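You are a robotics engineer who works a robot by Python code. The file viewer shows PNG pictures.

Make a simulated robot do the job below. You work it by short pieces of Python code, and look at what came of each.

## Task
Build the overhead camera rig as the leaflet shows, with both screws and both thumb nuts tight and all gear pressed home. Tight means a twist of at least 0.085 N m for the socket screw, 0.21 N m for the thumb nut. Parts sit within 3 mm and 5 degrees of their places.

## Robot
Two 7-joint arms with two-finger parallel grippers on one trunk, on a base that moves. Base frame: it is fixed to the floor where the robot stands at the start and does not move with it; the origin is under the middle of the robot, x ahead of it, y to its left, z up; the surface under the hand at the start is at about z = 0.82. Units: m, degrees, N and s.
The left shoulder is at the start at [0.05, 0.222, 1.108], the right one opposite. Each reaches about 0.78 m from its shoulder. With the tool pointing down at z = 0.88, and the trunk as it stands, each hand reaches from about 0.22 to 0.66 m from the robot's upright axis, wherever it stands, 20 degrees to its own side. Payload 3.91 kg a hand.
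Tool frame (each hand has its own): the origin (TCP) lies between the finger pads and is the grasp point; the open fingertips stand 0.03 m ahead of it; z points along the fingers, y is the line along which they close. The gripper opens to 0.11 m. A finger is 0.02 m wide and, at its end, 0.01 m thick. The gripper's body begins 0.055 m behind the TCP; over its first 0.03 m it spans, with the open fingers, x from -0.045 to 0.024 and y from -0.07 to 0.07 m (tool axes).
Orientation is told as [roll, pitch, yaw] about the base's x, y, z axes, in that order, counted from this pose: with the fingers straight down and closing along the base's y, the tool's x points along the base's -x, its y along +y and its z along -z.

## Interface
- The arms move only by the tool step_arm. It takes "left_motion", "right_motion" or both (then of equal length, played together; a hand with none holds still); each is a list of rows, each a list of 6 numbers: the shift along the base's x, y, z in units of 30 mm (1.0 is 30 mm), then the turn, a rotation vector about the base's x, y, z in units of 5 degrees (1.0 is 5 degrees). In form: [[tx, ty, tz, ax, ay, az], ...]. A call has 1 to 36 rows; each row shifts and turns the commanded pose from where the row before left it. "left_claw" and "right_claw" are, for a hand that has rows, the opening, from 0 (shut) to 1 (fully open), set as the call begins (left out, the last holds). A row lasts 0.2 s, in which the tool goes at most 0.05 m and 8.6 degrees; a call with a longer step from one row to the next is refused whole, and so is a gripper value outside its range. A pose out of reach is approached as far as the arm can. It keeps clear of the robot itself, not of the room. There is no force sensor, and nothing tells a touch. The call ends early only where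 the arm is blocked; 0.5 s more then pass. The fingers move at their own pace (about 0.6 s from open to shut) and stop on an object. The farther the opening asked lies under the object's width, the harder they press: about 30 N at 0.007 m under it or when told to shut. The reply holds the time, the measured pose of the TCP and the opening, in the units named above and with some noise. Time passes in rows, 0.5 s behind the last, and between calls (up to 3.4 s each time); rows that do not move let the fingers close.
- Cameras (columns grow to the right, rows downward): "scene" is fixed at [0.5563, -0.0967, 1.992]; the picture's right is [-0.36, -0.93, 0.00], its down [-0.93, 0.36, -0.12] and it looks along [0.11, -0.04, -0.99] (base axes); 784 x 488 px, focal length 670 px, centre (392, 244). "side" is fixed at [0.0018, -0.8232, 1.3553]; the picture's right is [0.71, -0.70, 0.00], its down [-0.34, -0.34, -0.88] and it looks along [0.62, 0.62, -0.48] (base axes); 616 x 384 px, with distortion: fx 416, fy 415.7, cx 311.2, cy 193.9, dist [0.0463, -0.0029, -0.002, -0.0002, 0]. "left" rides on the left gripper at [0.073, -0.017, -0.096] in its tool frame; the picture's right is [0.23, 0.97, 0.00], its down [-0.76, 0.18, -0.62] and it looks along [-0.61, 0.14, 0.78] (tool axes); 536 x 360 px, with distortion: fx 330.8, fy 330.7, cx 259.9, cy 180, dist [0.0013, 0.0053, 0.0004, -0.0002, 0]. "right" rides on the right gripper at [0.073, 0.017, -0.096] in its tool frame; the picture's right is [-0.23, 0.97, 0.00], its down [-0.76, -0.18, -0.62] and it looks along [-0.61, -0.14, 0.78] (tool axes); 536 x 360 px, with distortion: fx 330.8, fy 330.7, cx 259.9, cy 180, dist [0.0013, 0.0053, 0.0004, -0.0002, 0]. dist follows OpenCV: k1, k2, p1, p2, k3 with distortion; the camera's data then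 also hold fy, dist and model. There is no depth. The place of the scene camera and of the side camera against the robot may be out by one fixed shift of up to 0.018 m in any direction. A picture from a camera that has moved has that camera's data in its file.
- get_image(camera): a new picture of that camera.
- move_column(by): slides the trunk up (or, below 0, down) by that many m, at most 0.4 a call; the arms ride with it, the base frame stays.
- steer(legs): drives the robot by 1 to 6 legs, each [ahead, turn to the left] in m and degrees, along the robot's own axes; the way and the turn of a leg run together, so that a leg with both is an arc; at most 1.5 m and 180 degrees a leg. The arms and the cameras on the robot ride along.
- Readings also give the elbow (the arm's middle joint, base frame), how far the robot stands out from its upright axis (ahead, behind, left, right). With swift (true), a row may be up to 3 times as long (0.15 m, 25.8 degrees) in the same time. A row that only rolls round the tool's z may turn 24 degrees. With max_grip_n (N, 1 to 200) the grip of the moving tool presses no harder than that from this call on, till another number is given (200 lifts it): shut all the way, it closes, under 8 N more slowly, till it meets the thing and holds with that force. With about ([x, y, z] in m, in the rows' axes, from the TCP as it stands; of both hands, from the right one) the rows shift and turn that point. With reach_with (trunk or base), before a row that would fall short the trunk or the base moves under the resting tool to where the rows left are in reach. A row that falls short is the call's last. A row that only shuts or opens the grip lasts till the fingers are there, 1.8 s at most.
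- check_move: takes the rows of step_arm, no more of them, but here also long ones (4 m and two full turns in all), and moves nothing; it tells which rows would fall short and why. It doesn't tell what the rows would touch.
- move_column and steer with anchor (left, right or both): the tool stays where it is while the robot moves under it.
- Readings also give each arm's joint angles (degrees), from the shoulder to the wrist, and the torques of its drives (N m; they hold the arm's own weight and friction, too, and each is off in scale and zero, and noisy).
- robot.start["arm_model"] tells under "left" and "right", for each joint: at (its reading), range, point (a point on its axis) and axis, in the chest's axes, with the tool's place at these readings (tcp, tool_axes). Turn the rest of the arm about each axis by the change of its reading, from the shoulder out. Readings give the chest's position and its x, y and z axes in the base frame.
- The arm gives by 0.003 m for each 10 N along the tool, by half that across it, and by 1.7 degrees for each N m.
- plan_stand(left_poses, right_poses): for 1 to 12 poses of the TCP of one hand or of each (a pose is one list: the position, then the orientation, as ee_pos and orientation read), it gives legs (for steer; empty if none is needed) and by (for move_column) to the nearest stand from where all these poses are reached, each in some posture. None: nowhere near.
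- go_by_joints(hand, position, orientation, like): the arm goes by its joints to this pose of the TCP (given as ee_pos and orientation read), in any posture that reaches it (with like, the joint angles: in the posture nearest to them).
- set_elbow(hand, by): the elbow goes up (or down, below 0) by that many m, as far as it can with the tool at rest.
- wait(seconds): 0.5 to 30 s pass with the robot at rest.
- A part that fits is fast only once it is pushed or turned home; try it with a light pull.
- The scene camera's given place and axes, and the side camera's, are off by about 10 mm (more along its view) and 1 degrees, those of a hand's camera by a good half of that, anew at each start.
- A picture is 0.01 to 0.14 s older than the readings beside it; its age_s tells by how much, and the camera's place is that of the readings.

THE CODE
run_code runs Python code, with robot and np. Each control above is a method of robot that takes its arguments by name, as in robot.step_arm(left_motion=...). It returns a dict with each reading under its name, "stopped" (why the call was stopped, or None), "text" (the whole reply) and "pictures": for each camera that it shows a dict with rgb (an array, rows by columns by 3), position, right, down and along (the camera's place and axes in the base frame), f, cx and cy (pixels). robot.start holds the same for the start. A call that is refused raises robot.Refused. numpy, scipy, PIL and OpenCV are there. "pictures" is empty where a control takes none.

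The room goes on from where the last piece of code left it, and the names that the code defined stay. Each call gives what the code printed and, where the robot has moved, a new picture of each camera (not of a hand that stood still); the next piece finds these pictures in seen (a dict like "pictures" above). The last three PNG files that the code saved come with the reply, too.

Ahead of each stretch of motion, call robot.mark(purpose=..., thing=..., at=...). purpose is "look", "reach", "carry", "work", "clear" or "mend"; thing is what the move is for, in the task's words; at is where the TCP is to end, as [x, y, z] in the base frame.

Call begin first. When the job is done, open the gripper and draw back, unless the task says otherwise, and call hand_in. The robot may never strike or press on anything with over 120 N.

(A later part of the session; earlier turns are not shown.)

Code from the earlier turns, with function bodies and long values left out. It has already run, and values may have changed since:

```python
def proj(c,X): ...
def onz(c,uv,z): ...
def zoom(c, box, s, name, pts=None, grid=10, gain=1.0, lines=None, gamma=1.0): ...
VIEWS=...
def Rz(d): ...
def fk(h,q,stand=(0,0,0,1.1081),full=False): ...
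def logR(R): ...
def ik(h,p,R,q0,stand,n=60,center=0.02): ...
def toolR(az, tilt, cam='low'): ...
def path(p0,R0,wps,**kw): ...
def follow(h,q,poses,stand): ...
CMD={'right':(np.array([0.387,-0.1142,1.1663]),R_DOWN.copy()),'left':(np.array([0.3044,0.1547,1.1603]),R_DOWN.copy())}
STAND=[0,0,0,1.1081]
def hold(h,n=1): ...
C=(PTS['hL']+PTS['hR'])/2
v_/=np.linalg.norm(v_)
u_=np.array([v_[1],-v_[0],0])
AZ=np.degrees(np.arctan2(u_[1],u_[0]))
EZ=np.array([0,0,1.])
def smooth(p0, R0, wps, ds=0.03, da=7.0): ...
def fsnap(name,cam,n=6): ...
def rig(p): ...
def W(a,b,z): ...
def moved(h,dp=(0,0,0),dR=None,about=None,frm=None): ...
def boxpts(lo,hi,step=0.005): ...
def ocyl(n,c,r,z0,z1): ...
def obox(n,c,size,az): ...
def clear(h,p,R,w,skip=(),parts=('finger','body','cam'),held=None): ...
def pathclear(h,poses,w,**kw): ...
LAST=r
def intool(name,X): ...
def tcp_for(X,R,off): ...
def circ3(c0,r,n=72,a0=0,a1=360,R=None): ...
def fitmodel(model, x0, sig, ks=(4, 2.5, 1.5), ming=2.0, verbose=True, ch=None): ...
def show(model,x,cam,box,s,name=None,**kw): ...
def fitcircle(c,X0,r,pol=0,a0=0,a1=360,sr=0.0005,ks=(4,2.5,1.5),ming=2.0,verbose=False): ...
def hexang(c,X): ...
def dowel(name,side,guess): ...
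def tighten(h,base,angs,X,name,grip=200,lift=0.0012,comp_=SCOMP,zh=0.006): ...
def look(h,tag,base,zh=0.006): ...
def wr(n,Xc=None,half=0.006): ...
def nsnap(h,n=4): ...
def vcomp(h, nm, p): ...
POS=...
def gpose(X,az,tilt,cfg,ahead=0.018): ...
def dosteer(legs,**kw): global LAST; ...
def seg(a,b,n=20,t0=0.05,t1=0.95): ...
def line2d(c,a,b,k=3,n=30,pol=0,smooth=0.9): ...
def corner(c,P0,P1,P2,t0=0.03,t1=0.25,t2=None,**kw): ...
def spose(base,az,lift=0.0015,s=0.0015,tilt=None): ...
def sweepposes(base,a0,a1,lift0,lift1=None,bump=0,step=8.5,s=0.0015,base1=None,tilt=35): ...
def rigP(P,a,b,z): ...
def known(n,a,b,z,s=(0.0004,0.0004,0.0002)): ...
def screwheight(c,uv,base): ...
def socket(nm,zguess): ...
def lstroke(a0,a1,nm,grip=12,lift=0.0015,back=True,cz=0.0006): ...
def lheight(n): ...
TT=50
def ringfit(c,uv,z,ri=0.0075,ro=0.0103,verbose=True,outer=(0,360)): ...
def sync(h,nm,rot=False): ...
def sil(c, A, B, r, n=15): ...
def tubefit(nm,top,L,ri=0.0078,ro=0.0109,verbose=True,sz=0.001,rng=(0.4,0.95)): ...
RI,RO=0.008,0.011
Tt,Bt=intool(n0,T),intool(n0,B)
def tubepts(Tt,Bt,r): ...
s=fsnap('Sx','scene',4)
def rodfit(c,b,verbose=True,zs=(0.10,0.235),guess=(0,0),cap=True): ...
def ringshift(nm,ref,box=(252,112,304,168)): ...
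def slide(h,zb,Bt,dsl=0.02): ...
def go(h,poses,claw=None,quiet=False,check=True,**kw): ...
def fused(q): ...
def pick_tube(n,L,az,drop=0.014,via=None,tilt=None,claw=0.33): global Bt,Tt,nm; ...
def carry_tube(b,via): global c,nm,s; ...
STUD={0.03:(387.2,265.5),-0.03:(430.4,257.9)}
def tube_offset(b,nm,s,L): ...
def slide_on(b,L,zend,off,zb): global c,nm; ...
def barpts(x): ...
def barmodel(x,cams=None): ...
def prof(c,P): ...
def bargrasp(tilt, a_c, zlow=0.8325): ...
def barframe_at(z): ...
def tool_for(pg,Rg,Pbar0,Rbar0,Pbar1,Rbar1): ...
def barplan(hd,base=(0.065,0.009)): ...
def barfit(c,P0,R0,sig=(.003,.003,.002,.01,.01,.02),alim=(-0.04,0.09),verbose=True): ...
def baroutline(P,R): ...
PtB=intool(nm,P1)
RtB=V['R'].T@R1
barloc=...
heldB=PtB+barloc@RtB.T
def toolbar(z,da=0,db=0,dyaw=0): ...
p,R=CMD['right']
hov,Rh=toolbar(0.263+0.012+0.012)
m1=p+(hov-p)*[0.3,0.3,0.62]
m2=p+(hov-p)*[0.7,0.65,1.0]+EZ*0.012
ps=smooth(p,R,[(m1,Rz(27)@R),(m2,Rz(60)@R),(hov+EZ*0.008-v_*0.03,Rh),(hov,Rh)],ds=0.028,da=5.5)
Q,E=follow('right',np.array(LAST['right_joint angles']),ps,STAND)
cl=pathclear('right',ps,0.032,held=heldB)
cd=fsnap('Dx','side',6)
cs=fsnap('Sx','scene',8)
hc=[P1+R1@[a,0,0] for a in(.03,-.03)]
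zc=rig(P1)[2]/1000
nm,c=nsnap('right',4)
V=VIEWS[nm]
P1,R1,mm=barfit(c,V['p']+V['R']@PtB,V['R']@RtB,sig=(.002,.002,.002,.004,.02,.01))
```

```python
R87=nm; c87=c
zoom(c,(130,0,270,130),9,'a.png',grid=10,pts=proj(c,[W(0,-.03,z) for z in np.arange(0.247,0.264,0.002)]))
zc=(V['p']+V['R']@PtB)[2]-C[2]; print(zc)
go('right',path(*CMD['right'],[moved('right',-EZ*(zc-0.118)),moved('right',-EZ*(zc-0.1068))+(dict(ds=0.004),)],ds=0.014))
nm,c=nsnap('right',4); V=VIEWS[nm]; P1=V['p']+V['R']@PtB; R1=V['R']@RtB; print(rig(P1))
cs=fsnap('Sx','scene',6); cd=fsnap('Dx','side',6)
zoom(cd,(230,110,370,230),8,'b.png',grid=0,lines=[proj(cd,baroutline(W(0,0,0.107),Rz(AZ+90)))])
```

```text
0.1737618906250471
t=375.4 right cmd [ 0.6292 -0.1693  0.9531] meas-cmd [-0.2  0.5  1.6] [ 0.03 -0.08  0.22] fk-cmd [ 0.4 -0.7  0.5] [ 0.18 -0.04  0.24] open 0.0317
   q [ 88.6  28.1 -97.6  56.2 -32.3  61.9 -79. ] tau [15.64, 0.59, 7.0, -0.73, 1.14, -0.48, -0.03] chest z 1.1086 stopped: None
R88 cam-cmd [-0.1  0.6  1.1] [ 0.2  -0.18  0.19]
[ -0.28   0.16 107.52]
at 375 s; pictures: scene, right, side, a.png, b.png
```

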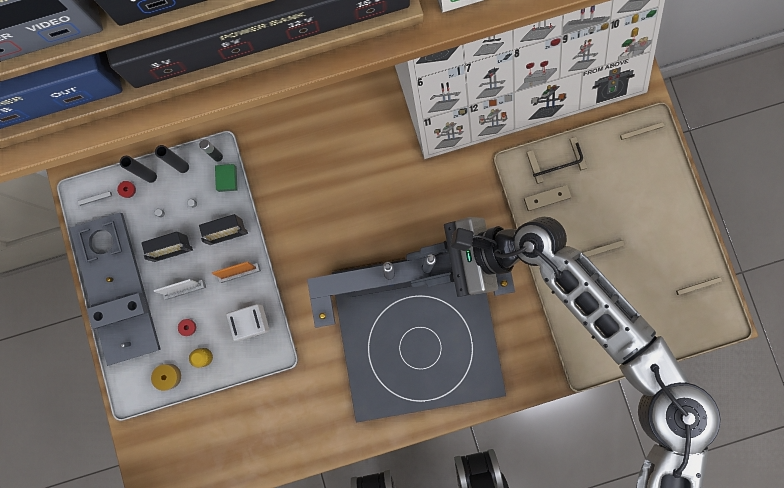

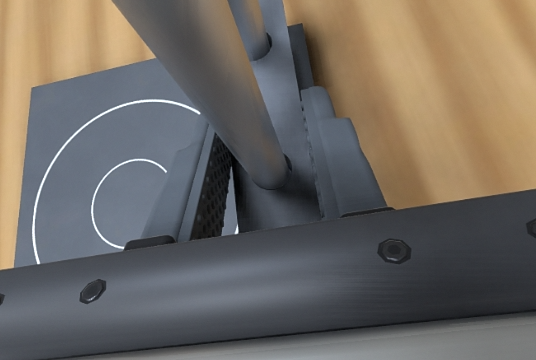

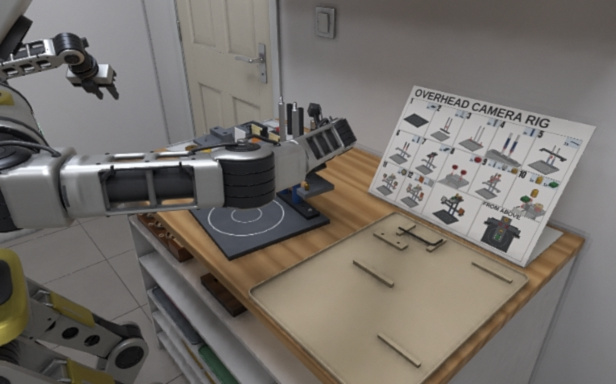

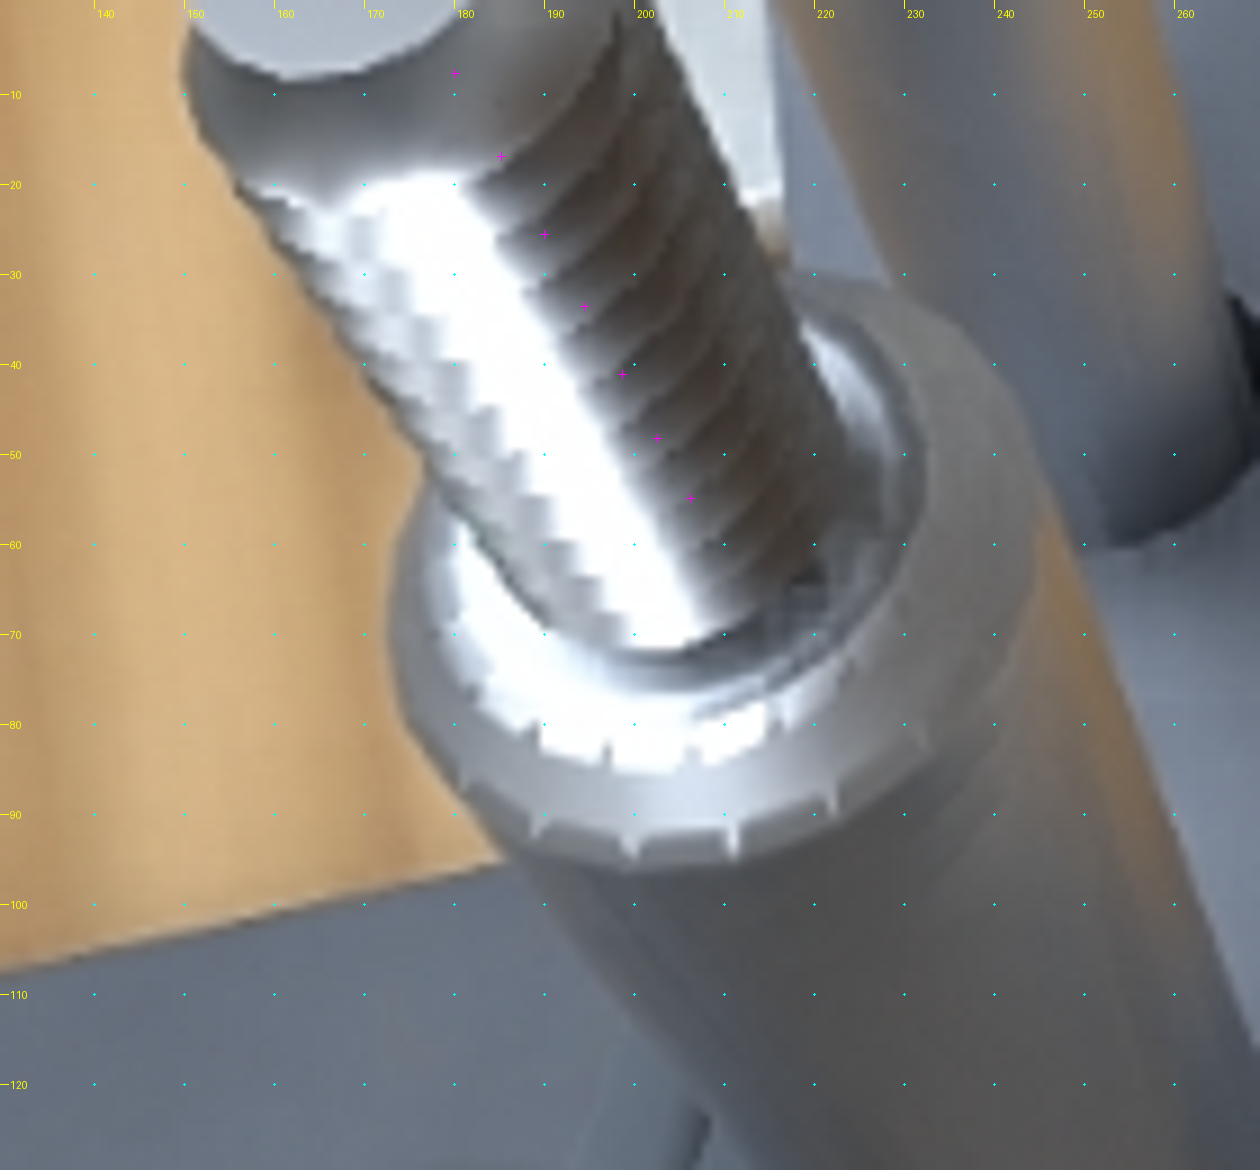

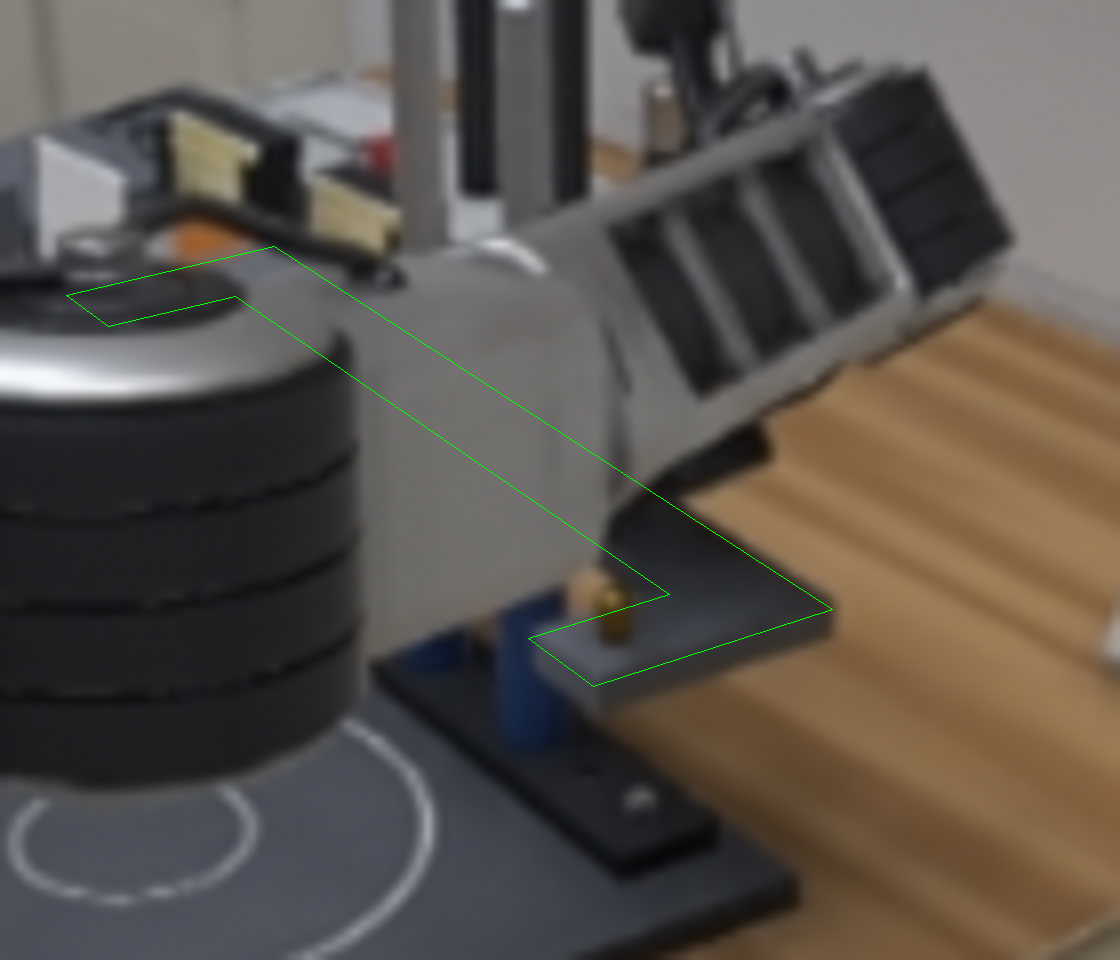

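```python
obox('bar',W(0,0,0.101),(0.032,0.32,0.012),AZ); 
for s_,n_ in((1,'barAL'),(-1,'barAR')):
    obox(n_,W(-0.039,s_*0.144,0.101),(0.046,0.032,0.012),AZ); ocyl('stud'+n_[-1],W(-0.0465,s_*0.144,0)[:2].tolist()+[0],0.005,C[2]+0.107,C[2]+0.120)
p,R=CMD['right']; park=np.array([0.33,-0.45,1.02])
ps=smooth(p,R,[(p-v_*0.03+EZ*0.025,R),(p-v_*0.075+EZ*0.06,R),(park,toolR(15,40,'up'))],ds=0.04)
print(len(ps),[clear('right',pp,RR,0.046)[0] for pp,RR in ps])
Q,E=follow('right',np.array(LAST['right_joint angles']),ps,STAND); print(E.max(),np.round(Q[-1]))
st=[0.065,0.009,-55.3,1.11]; _,_,pts,_=fk('right',Q[-1],st,True); print(np.round(pts,2),proj(cd,pts))
robot.mark(purpose='clear',thing='light bar',at=[float(v) for v in park])
go('right',hold('right'),claw=0.42)
assert LAST['right_opening']>0.04 or go('right',hold('right'))
go('right',ps)
```

```text
13 [0.0141, 0.0284, 0.05, 0.0445, 0.0392, 0.044, 0.0618, 0.081, 0.1044, 0.1322, 0.1649, 0.1692, 0.1694]
2.295387818800626e-05 [ 93. 113. -80. 126. -75.  62. -13.]
[[-0.04 -0.12  1.11]
 [-0.09 -0.16  1.11]
 [-0.18 -0.18  1.11]
 [-0.38 -0.24  1.11]
 [-0.32 -0.31  1.13]
 [-0.18 -0.44  1.17]
 [-0.15 -0.46  1.12]] [[ -131.1949   192.3328]
 [ -199.2412   220.7874]
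 [ -350.8625   268.3544]
 [-1087.2265   510.3765]
 [-1016.2953   516.4904]
 [ -569.6922   424.632 ]
 [ -380.37     452.1771]]
t=375.9 right cmd [ 0.6292 -0.1693  0.9531] meas-cmd [0.  0.7 2. ] [ 0.03 -0.08  0.22] fk-cmd [ 1.  -0.4  1.5] [ 0.16 -0.15  0.24] open 0.0468
   q [ 88.7  28.  -97.6  56.1 -32.3  61.9 -79. ] tau [14.85, 0.81, 7.01, -0.41, 0.88, -0.2, -0.02] chest z 1.1087 stopped: None
t=379.0 right cmd [ 0.33 -0.45  1.02] meas-cmd [-0.6  1.2  1.9] [-0.04 -0.74 -0.09] fk-cmd [-1.2  0.1  0.3] [-0.04 -0.61 -0.15] open 0.0468
   q [ 123.8  113.4 -101.6  126.6  -81.8   73.5  -10. ] tau [0.67, -5.27, 6.04, -0.32, 0.33, -0.71, -0.02] chest z 1.1084 stopped: None
at 379 s; pictures: scene, right, side
```

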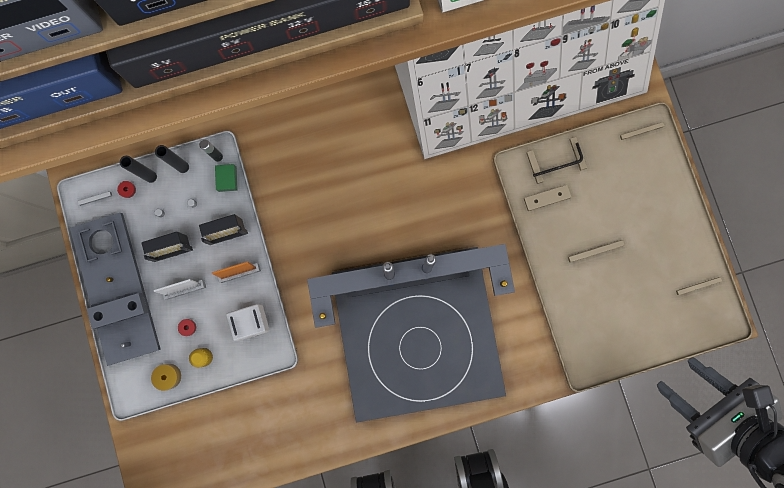

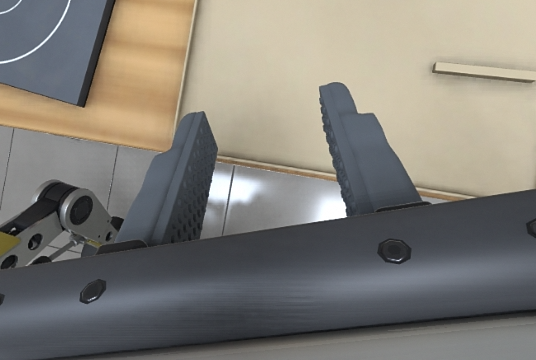

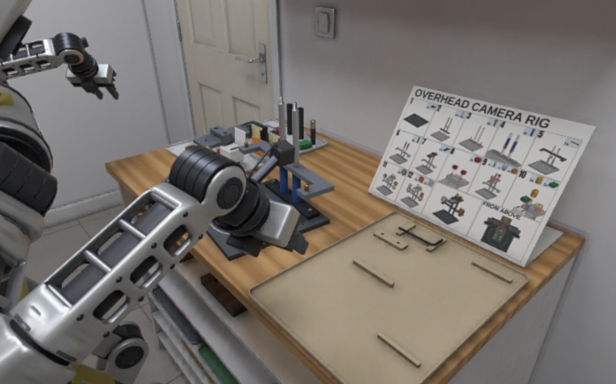

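```python
def reachtab(hd,h='left',cz=1.11):
    st=[0.065,0.009,hd,cz]; q0=np.array(LAST['left_joint angles']); out={}
    T={'blk1':gpose(POS['blk1']-EZ*0.014,10,50,'up'),'blk2':gpose(POS['blk2']-EZ*0.014,10,50,'up'),
       'nut2_45':gpose(POS['nut2']-EZ*0.004,14,45,'up',0.024),'nut2_35':gpose(POS['nut2']-EZ*0.004,14,35,'up',0.024),'mast45':gpose(POS['mast']-EZ*0.014,0,45,'up'),
       'green25':gpose(np.array([0.918,0.096,0.835]),-18,25,'up',0.022),'green15':gpose(np.array([0.918,0.096,0.835]),-18,15,'up',0.022),'lamp2':gpose(np.array([0.834,0.226,0.88]),-5,0,'up'),
       'head':gpose(np.array([0.7646,0.346,0.85]),85,0,'up'),'rodLret':gpose(W(-0.035,0.03,0.21),AZ,50,'up')}
    for k,(p,R) in T.items():
        _,_,pts,_=fk(h,q0,st,True); wr=p-R[:,2]*np.linalg.norm(pts[5]-fk(h,q0,st)[0]); q,e=ik(h,p,R,q0,st,n=80); out[k]=(round(float(np.linalg.norm(wr-pts[1])),3),int(q[3]),round(float(e),3))
    return out
for hd in(-62,-55,-48,-40): print(hd,reachtab(hd))
print(POS)
```

```text
-62 {'blk1': (0.55, 48, 0.0), 'blk2': (0.535, 56, 0.0), 'nut2_45': (0.57, 35, 0.0), 'nut2_35': (0.594, 17, 0.008), 'mast45': (0.537, 55, 0.0), 'green25': (0.557, 54, 0.018), 'green15': (0.587, 48, 0.038), 'lamp2': (0.572, 51, 0.028), 'head': (0.556, 44, 0.0), 'rodLret': (0.227, 142, 0.0)}
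-55 {'blk1': (0.554, 46, 0.0), 'blk2': (0.541, 53, 0.0), 'nut2_45': (0.572, 33, 0.0), 'nut2_35': (0.595, 12, 0.008), 'mast45': (0.545, 51, 0.0), 'green25': (0.564, 49, 0.016), 'green15': (0.595, 44, 0.037), 'lamp2': (0.574, 47, 0.022), 'head': (0.552, 47, 0.0), 'rodLret': (0.25, 137, 0.0)}
-48 {'blk1': (0.562, 41, 0.0), 'blk2': (0.552, 47, 0.0), 'nut2_45': (0.578, 28, 0.0), 'nut2_35': (0.601, 18, 0.022), 'mast45': (0.557, 44, 0.0), 'green25': (0.575, 44, 0.019), 'green15': (0.606, 38, 0.042), 'lamp2': (0.581, 43, 0.021), 'head': (0.552, 47, 0.0), 'rodLret': (0.275, 131, 0.0)}
-40 {'blk1': (0.576, 30, 0.0), 'blk2': (0.569, 36, 0.0), 'nut2_45': (0.59, 7, 0.003), 'nut2_35': (0.614, 6, 0.029), 'mast45': (0.576, 30, 0.0), 'green25': (0.593, 37, 0.028), 'green15': (0.625, 33, 0.051), 'lamp2': (0.594, 37, 0.025), 'head': (0.558, 44, 0.0), 'rodLret': (0.306, 125, 0.0)}
{'blue1': array([0.9035, 0.2293, 0.9086]), 'blue2': array([0.8986, 0.1693, 0.9086]), 'blk1': array([0.9742, 0.2234, 0.9334]), 'blk2': array([0.9689, 0.1633, 0.9334]), 'mast': array([0.9632, 0.0989, 0.9088]), 'cw': array([0.6288, 0.3099, 0.8489]), 'nut1': array([0.6944, 0.2492, 0.8393]), 'nut2': array([0.9639, 0.2687, 0.8393]), 'yellow': array([0.6376, 0.239 , 0.8716])}
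at 379 s; pictures: none, as the robot has not moved
```

```python
robot.mark(purpose='reach',thing='black spacer',at=[float(v) for v in gpose(POS['blk2']-EZ*0.014,5,50,'up')[0]])
r=dosteer([[0,float(-51-STAND[2])]])
nm,c=nsnap('left',3); sync('left',nm)
cs=fsnap('Sref5','scene',10); cd=fsnap('Dref5','side',10)
def barmodel2(x):
    P=barpts(np.r_[x[:4],0]); L,w,al,aw=0.16,0.016,0.062,0.032; out=[]
    for c_ in (cs,cd):
        E=[seg(P(-L,-w),P(-0.05,-w),20),seg(P(0.05,-w),P(L,-w),20),seg(P(-L+aw,w),P(-0.05,w),15),seg(P(0.05,w),P(L-aw,w),15),seg(P(L,-w),P(L,al),12),seg(P(-L,-w),P(-L,al),12),seg(P(L,al),P(L-aw,al),6),seg(P(-L,al),P(-L+aw,al),6),seg(P(L-aw,w),P(L-aw,al),8),seg(P(-L+aw,w),P(-L+aw,al),8)]
        out+=[(c_,e,0) for e in E]
    return out
xb2=fitmodel(barmodel2,np.r_[W(0,0,0.107),np.radians(AZ+90)],[.002,.002,.002,.01],ks=(2,1.5,1.2)); print(rig(xb2[:3]),np.degrees(xb2[3])-90-AZ)
show(barmodel2,xb2,cd,(210,80,370,240),7,'a.png',grid=0)
print(RI,RO,TT)
```

```text
None [0.0666, 0.0093, -51.1] [0.0649, 0.009, np.float64(-50.868621145161335), 1.1084]
t=381.4 left cmd [0.6841 0.1077 1.02  ] meas-cmd [ 0.4 -0.4  0.6] [0.15 0.01 0.25] fk-cmd [-0.5  1.  -0.2] [0.13 0.05 0.2 ] open 0.036
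   q [  96.5  109.8  -83.2  127.9   56.2  -88.3 -109.6] tau [2.37, -0.97, 5.75, -1.31, -0.72, 0.33, -0.03] chest z 1.1084 stopped: None
t=381.4 right cmd [-0.0312 -0.5106  1.02  ] meas-cmd [-0.7 -0.4  0.6] [-0.31 -0.3   0.06] fk-cmd [-0.2  0.1  0.2] [-0.36 -0.36  0.12] open 0.0468
   q [ 123.6  113.1 -101.6  126.3  -81.6   73.4  -10.3] tau [1.55, -5.68, 6.11, -0.12, 0.15, -0.71, 0.02] chest z 1.1084 stopped: None
L89 cam-cmd [-0.7  1.9 -0.3] [0.12 0.   0.3 ]
fit n 236 / 244 inl 228 med 0.15 sd [0.12 0.17 0.19 0.87]
[  0.11  -0.06 107.75] 0.16309924445309854
0.008 0.011 50
at 381 s; pictures: scene, right, left, side, a.png
```

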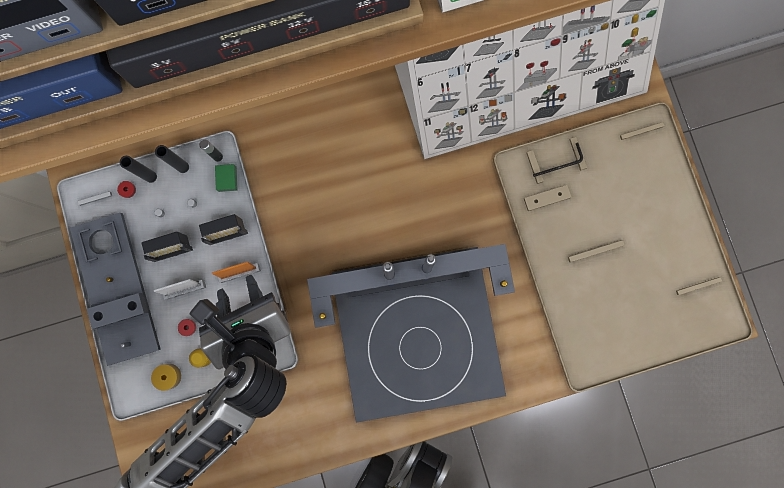

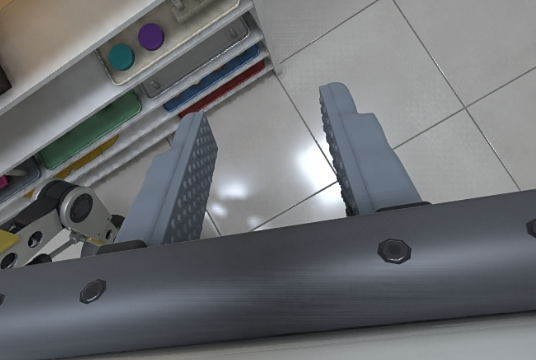

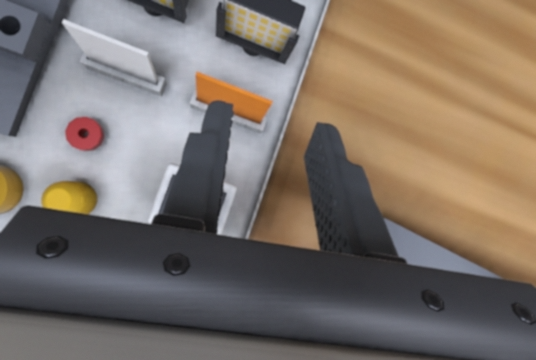

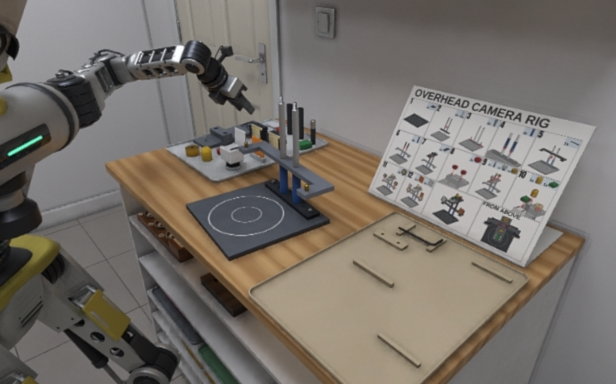

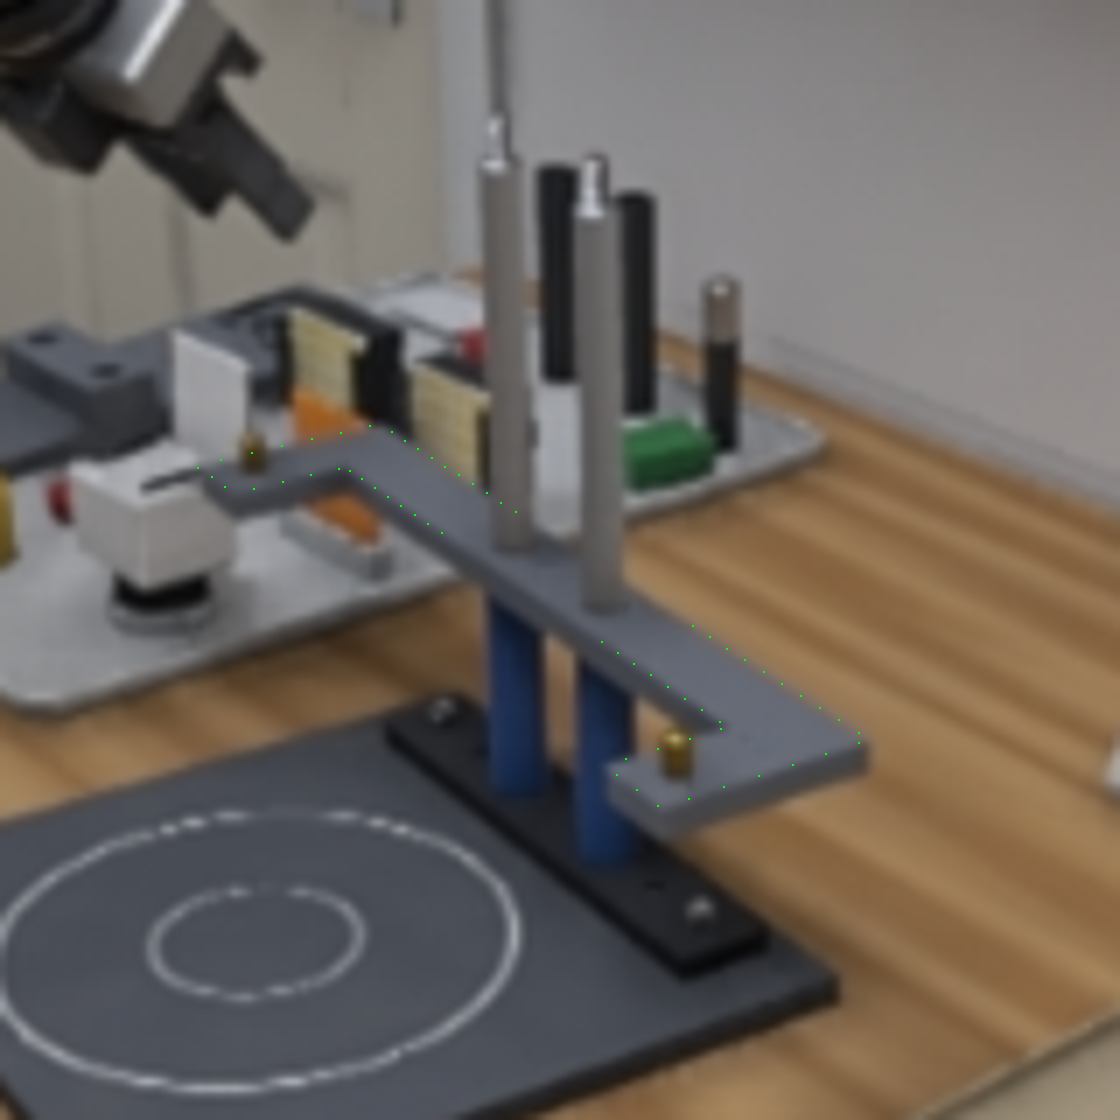

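```python
mm0=pick_tube('blk2',0.110,5)
show(*mm0[:3],(150,40,390,260),5,'a.png',grid=0,gamma=0.6)
```

```text
clear ((0.0123, 'finger', 'blk2'), 6) (0.0156, 'finger', 'blk1')
t=383.5 left cmd [0.9491 0.1616 0.9711] meas-cmd [-0.5  0.2  0.9] [0.12 0.11 0.45] fk-cmd [-0.4  0.3  0.8] [-0.02  0.08  0.31] open 0.036
   q [  85.3   82.2  -87.4   55.6   59.3  -46.5 -137.2] tau [6.81, 0.87, 5.31, -0.86, -0.56, 0.69, -0.01] chest z 1.1084 stopped: None
L90 cam-cmd [-0.   0.5  1.2] [-0.04  0.03  0.29]
fit n 100 / 100 inl 96 med 0.10 sd [0.04 0.04 0.04 0.04]
[0.9675 0.1641 0.9334] [0.008  0.0109] [0.9689 0.1633 0.9334]
t=384.9 left cmd [0.9537 0.1629 0.931 ] meas-cmd [ 0.1 -1.  -0.4] [ 0.  -0.   0.3] fk-cmd [ 0.6  1.3 -1.2] [0.01 0.01 0.41] open 0.036
   q [  79.5   79.9  -89.8   51.4   61.2  -39.4 -134.3] tau [7.1, 2.22, 4.99, -1.11, -0.56, 0.65, 0.04] chest z 1.1086 stopped: None
L91 cam-cmd [ 0.5  1.2 -0.2] [-0.03  0.08  0.4 ]
fit n 122 / 128 inl 116 med 0.11 sd [0.15 0.07 0.36 0.14 0.12]
in hand [0.9677 0.1637 0.9328] [0.0106 0.001  0.0088] [-0.0738  0.001   0.0794]
t=386.1 left cmd [0.9537 0.1629 0.931 ] meas-cmd [ 0.1 -1.3 -0.4] [ 0.  -0.   0.3] fk-cmd [ 0.4  0.6 -1.3] [-0.08  0.02  0.38] open 0.0212
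   q [  79.5   79.9  -89.8   51.5   61.2  -39.4 -134.2] tau [7.18, 2.38, 5.18, -1.66, -0.48, 0.56, -0.01] chest z 1.1086 stopped: None
at 386 s; pictures: scene, left, side, a.png
```

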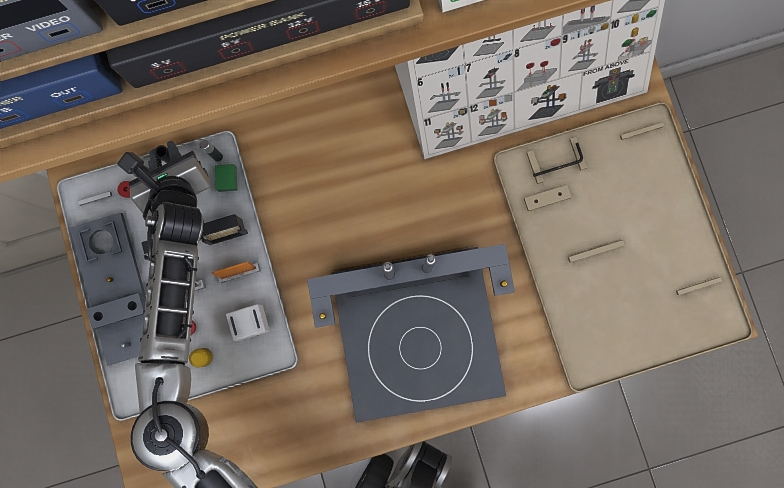

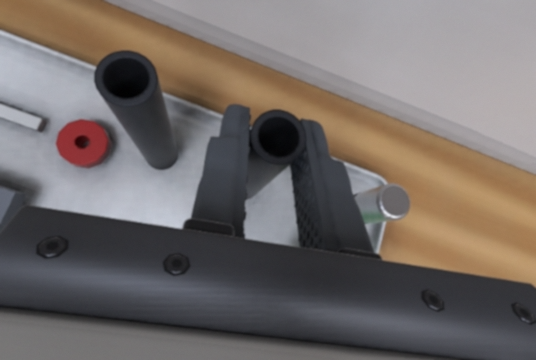

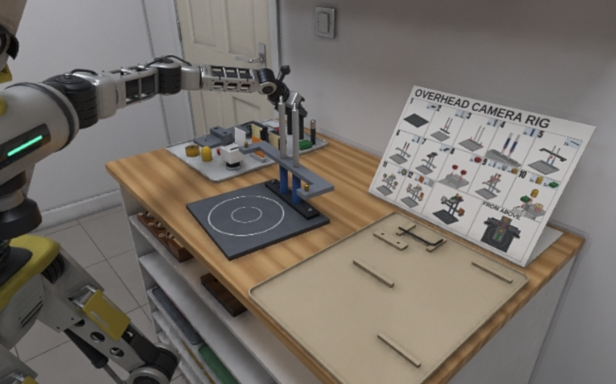

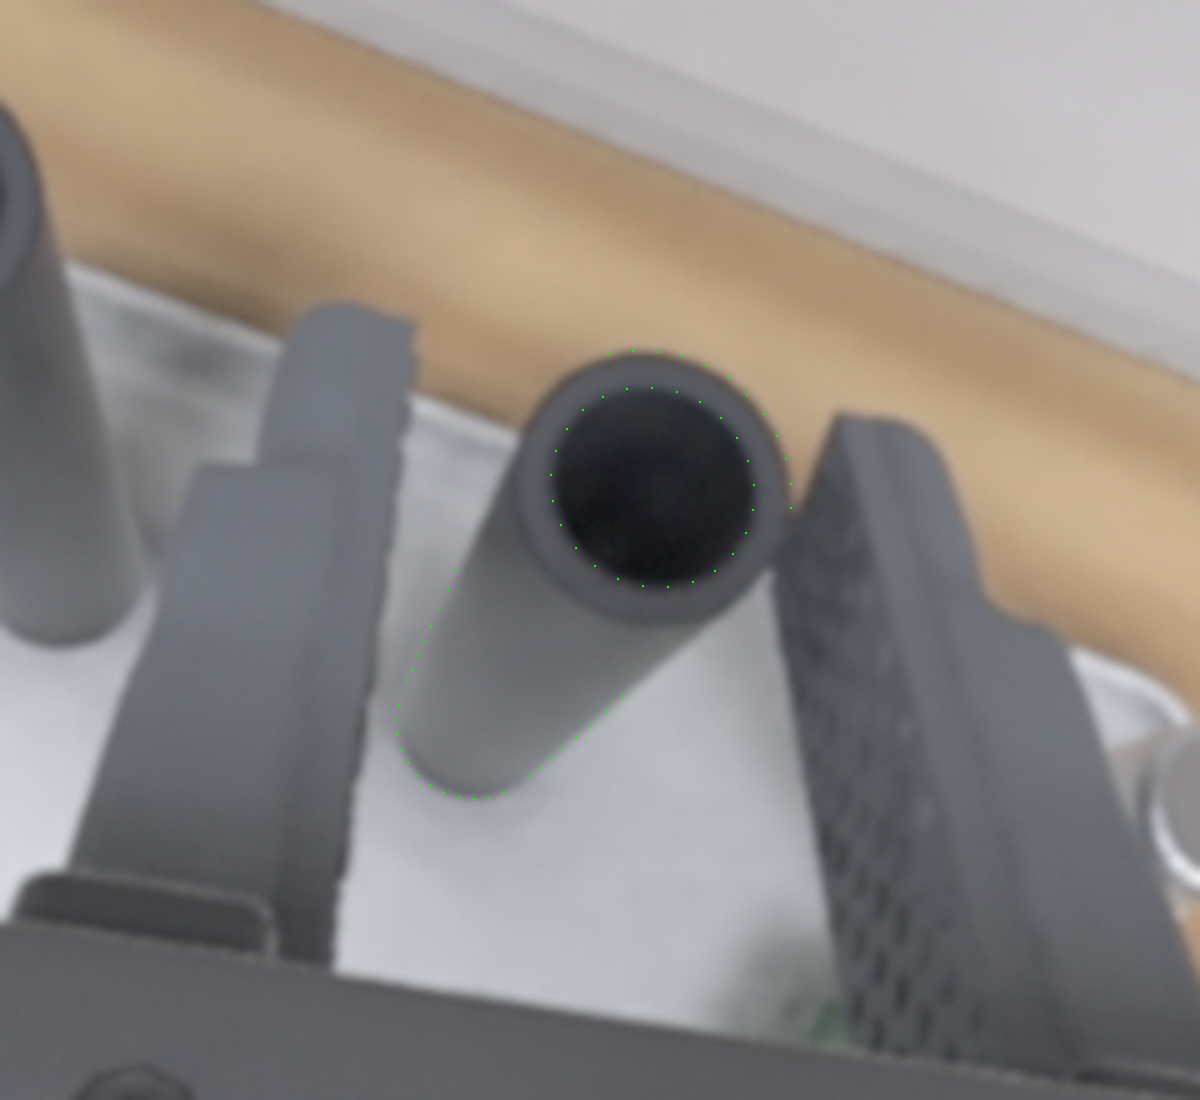

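```python
robot.mark(purpose='carry',thing='black spacer',at=[float(v) for v in tcp_for(W(0,-0.03,0.1075),toolR(AZ,TT,'up'),Bt)])
viaB=lambda p,R,hov,Rr:[(np.array([0.90,0.15,1.06]),toolR(2,50,'up')),(np.array([0.72,0.03,1.19]),toolR(-5,50,'up'))]
carry_tube(-0.03,viaB)
off,zb=tube_offset(-0.03,nm,s,0.110); print(off,zb)
```

```text
19 ((0.0107, 'held', 'rodR'), 17)
t=390.4 left cmd [ 0.6164 -0.1654  1.2119] meas-cmd [ 0.6 -1.2 -0.6] [ 0.19 -0.04  0.49] fk-cmd [ 0.7 -1.   0.1] [ 0.17 -0.04  0.59] open 0.0212
   q [ 124.5   51.   -89.5  103.6   65.5 -108.9 -101.6] tau [9.6, -3.13, 5.62, -2.67, -0.94, 0.35, -0.08] chest z 1.1089 stopped: None
L92 cam-cmd [ 0.6 -0.2 -0.4] [ 0.21 -0.12  0.49]
fit n 94 / 100 inl 76 med 0.39 sd [0.17 0.13 0.14 0.14]
pose says [  1.85   0.12 272.72] scene says [  1.33  -0.38 272.72] [0.01 0.01]
[ 0.0016 -0.0001] 0.2727243404352937
at 390 s; pictures: scene, left, side, a.png, b.png
```

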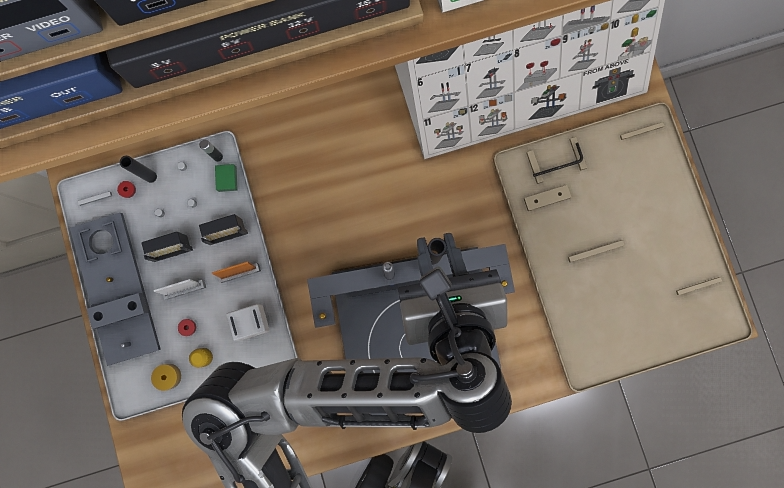

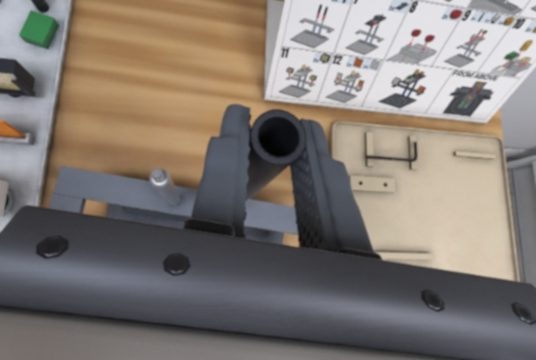

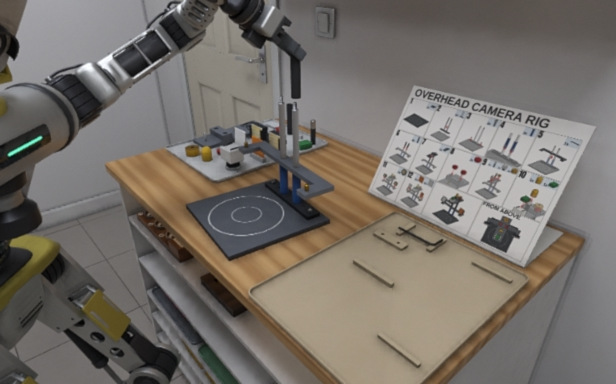

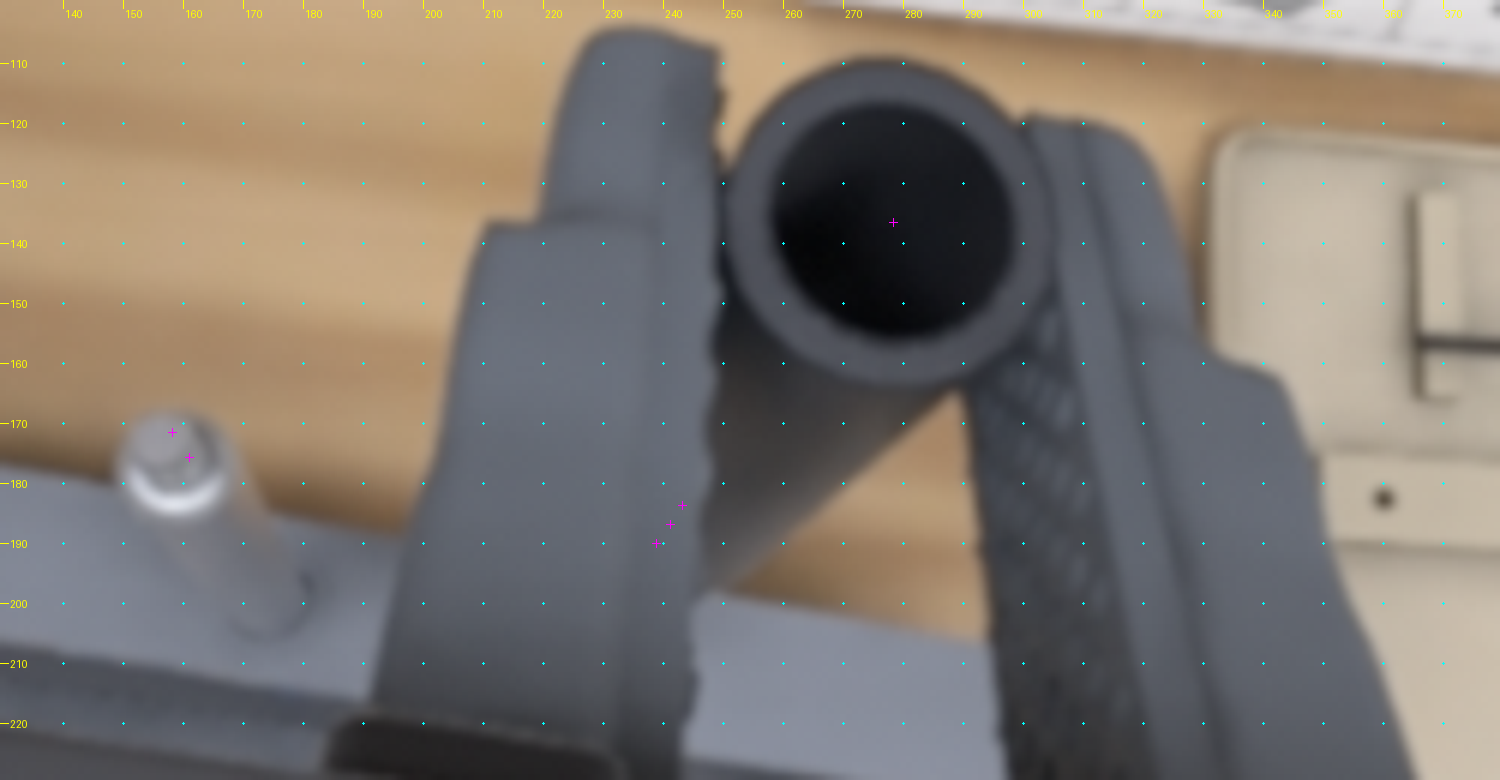

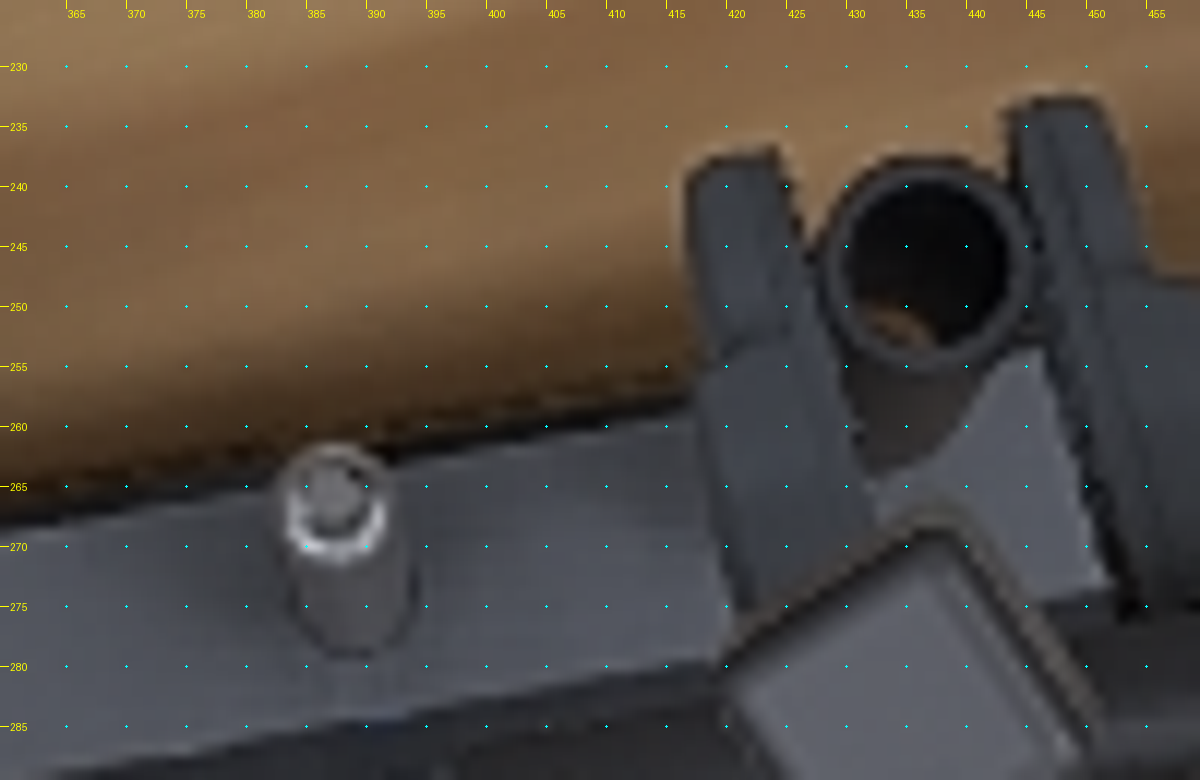

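```python
slide_on(-0.03,0.110,0.1075,off,zb)
nm,c=nsnap('left',3); V=VIEWS[nm]; print(rig(V['p']+V['R']@Bt),rig(V['p']+V['R']@Tt))
cd=fsnap('Dx','side',6)
zoom(cd,(240,70,350,200),8,'a.png',grid=0,pts=proj(cd,[W(0,-.03,.2175),W(0,-.03,.1075)]))
```

```text
t=391.4 left cmd [ 0.6149 -0.165   1.1901] meas-cmd [ 0.1 -1.3 -0.1] [ 0.17 -0.14  0.29] fk-cmd [-0.3 -0.6 -0.2] [ 0.15 -0.13  0.46] open 0.0212
   q [ 125.1   52.6  -93.5  107.4   65.9 -106.5  -98.1] tau [9.87, -3.24, 5.64, -2.93, -0.96, 0.15, 0.02] chest z 1.1092 stopped: None
L93 cam-cmd [ 0.1 -1.1  0.7] [ 0.16 -0.16  0.51]
fit n 88 / 100 inl 75 med 0.13 sd [0.13 0.14 0.1  0.18]
pose says [ -0.2   -0.12 251.39] scene says [ -1.33  -1.12 251.39] [0.008  0.0113]
t=392.9 left cmd [ 0.6156 -0.1646  1.1741] meas-cmd [ 0.1 -1.1 -0.8] [ 0.23 -0.15  0.47] fk-cmd [ 0.  -0.6 -0.2] [ 0.21 -0.09  0.43] open 0.0212
   q [ 123.5   53.7  -94.1  109.4   64.8 -105.6  -96.6] tau [9.94, -2.82, 5.59, -2.92, -0.97, 0.17, -0.02] chest z 1.1092 stopped: None
L94 cam-cmd [ 0.1  0.4 -0.1] [ 0.2  -0.19  0.51]
ring shift [-0.1054  0.0154]
t=395.0 left cmd [ 0.6156 -0.1646  1.0473] meas-cmd [ 0.6 -1.2  1.3] [ 0.23 -0.15  0.47] fk-cmd [ 0.4 -0.4  1.3] [ 0.22 -0.07  0.52] open 0.0212
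   q [ 113.    58.2 -104.   120.1   53.7  -97.1  -83. ] tau [9.79, -2.23, 6.04, -2.11, -1.01, -0.06, 0.0] chest z 1.1079 stopped: None
L95 cam-cmd [0.2 0.2 0.5] [ 0.3  -0.09  0.45]
[ -0.38 -29.18 109.56] [ -0.32 -29.68 219.56]
at 395 s; pictures: scene, left, side, a.png
```

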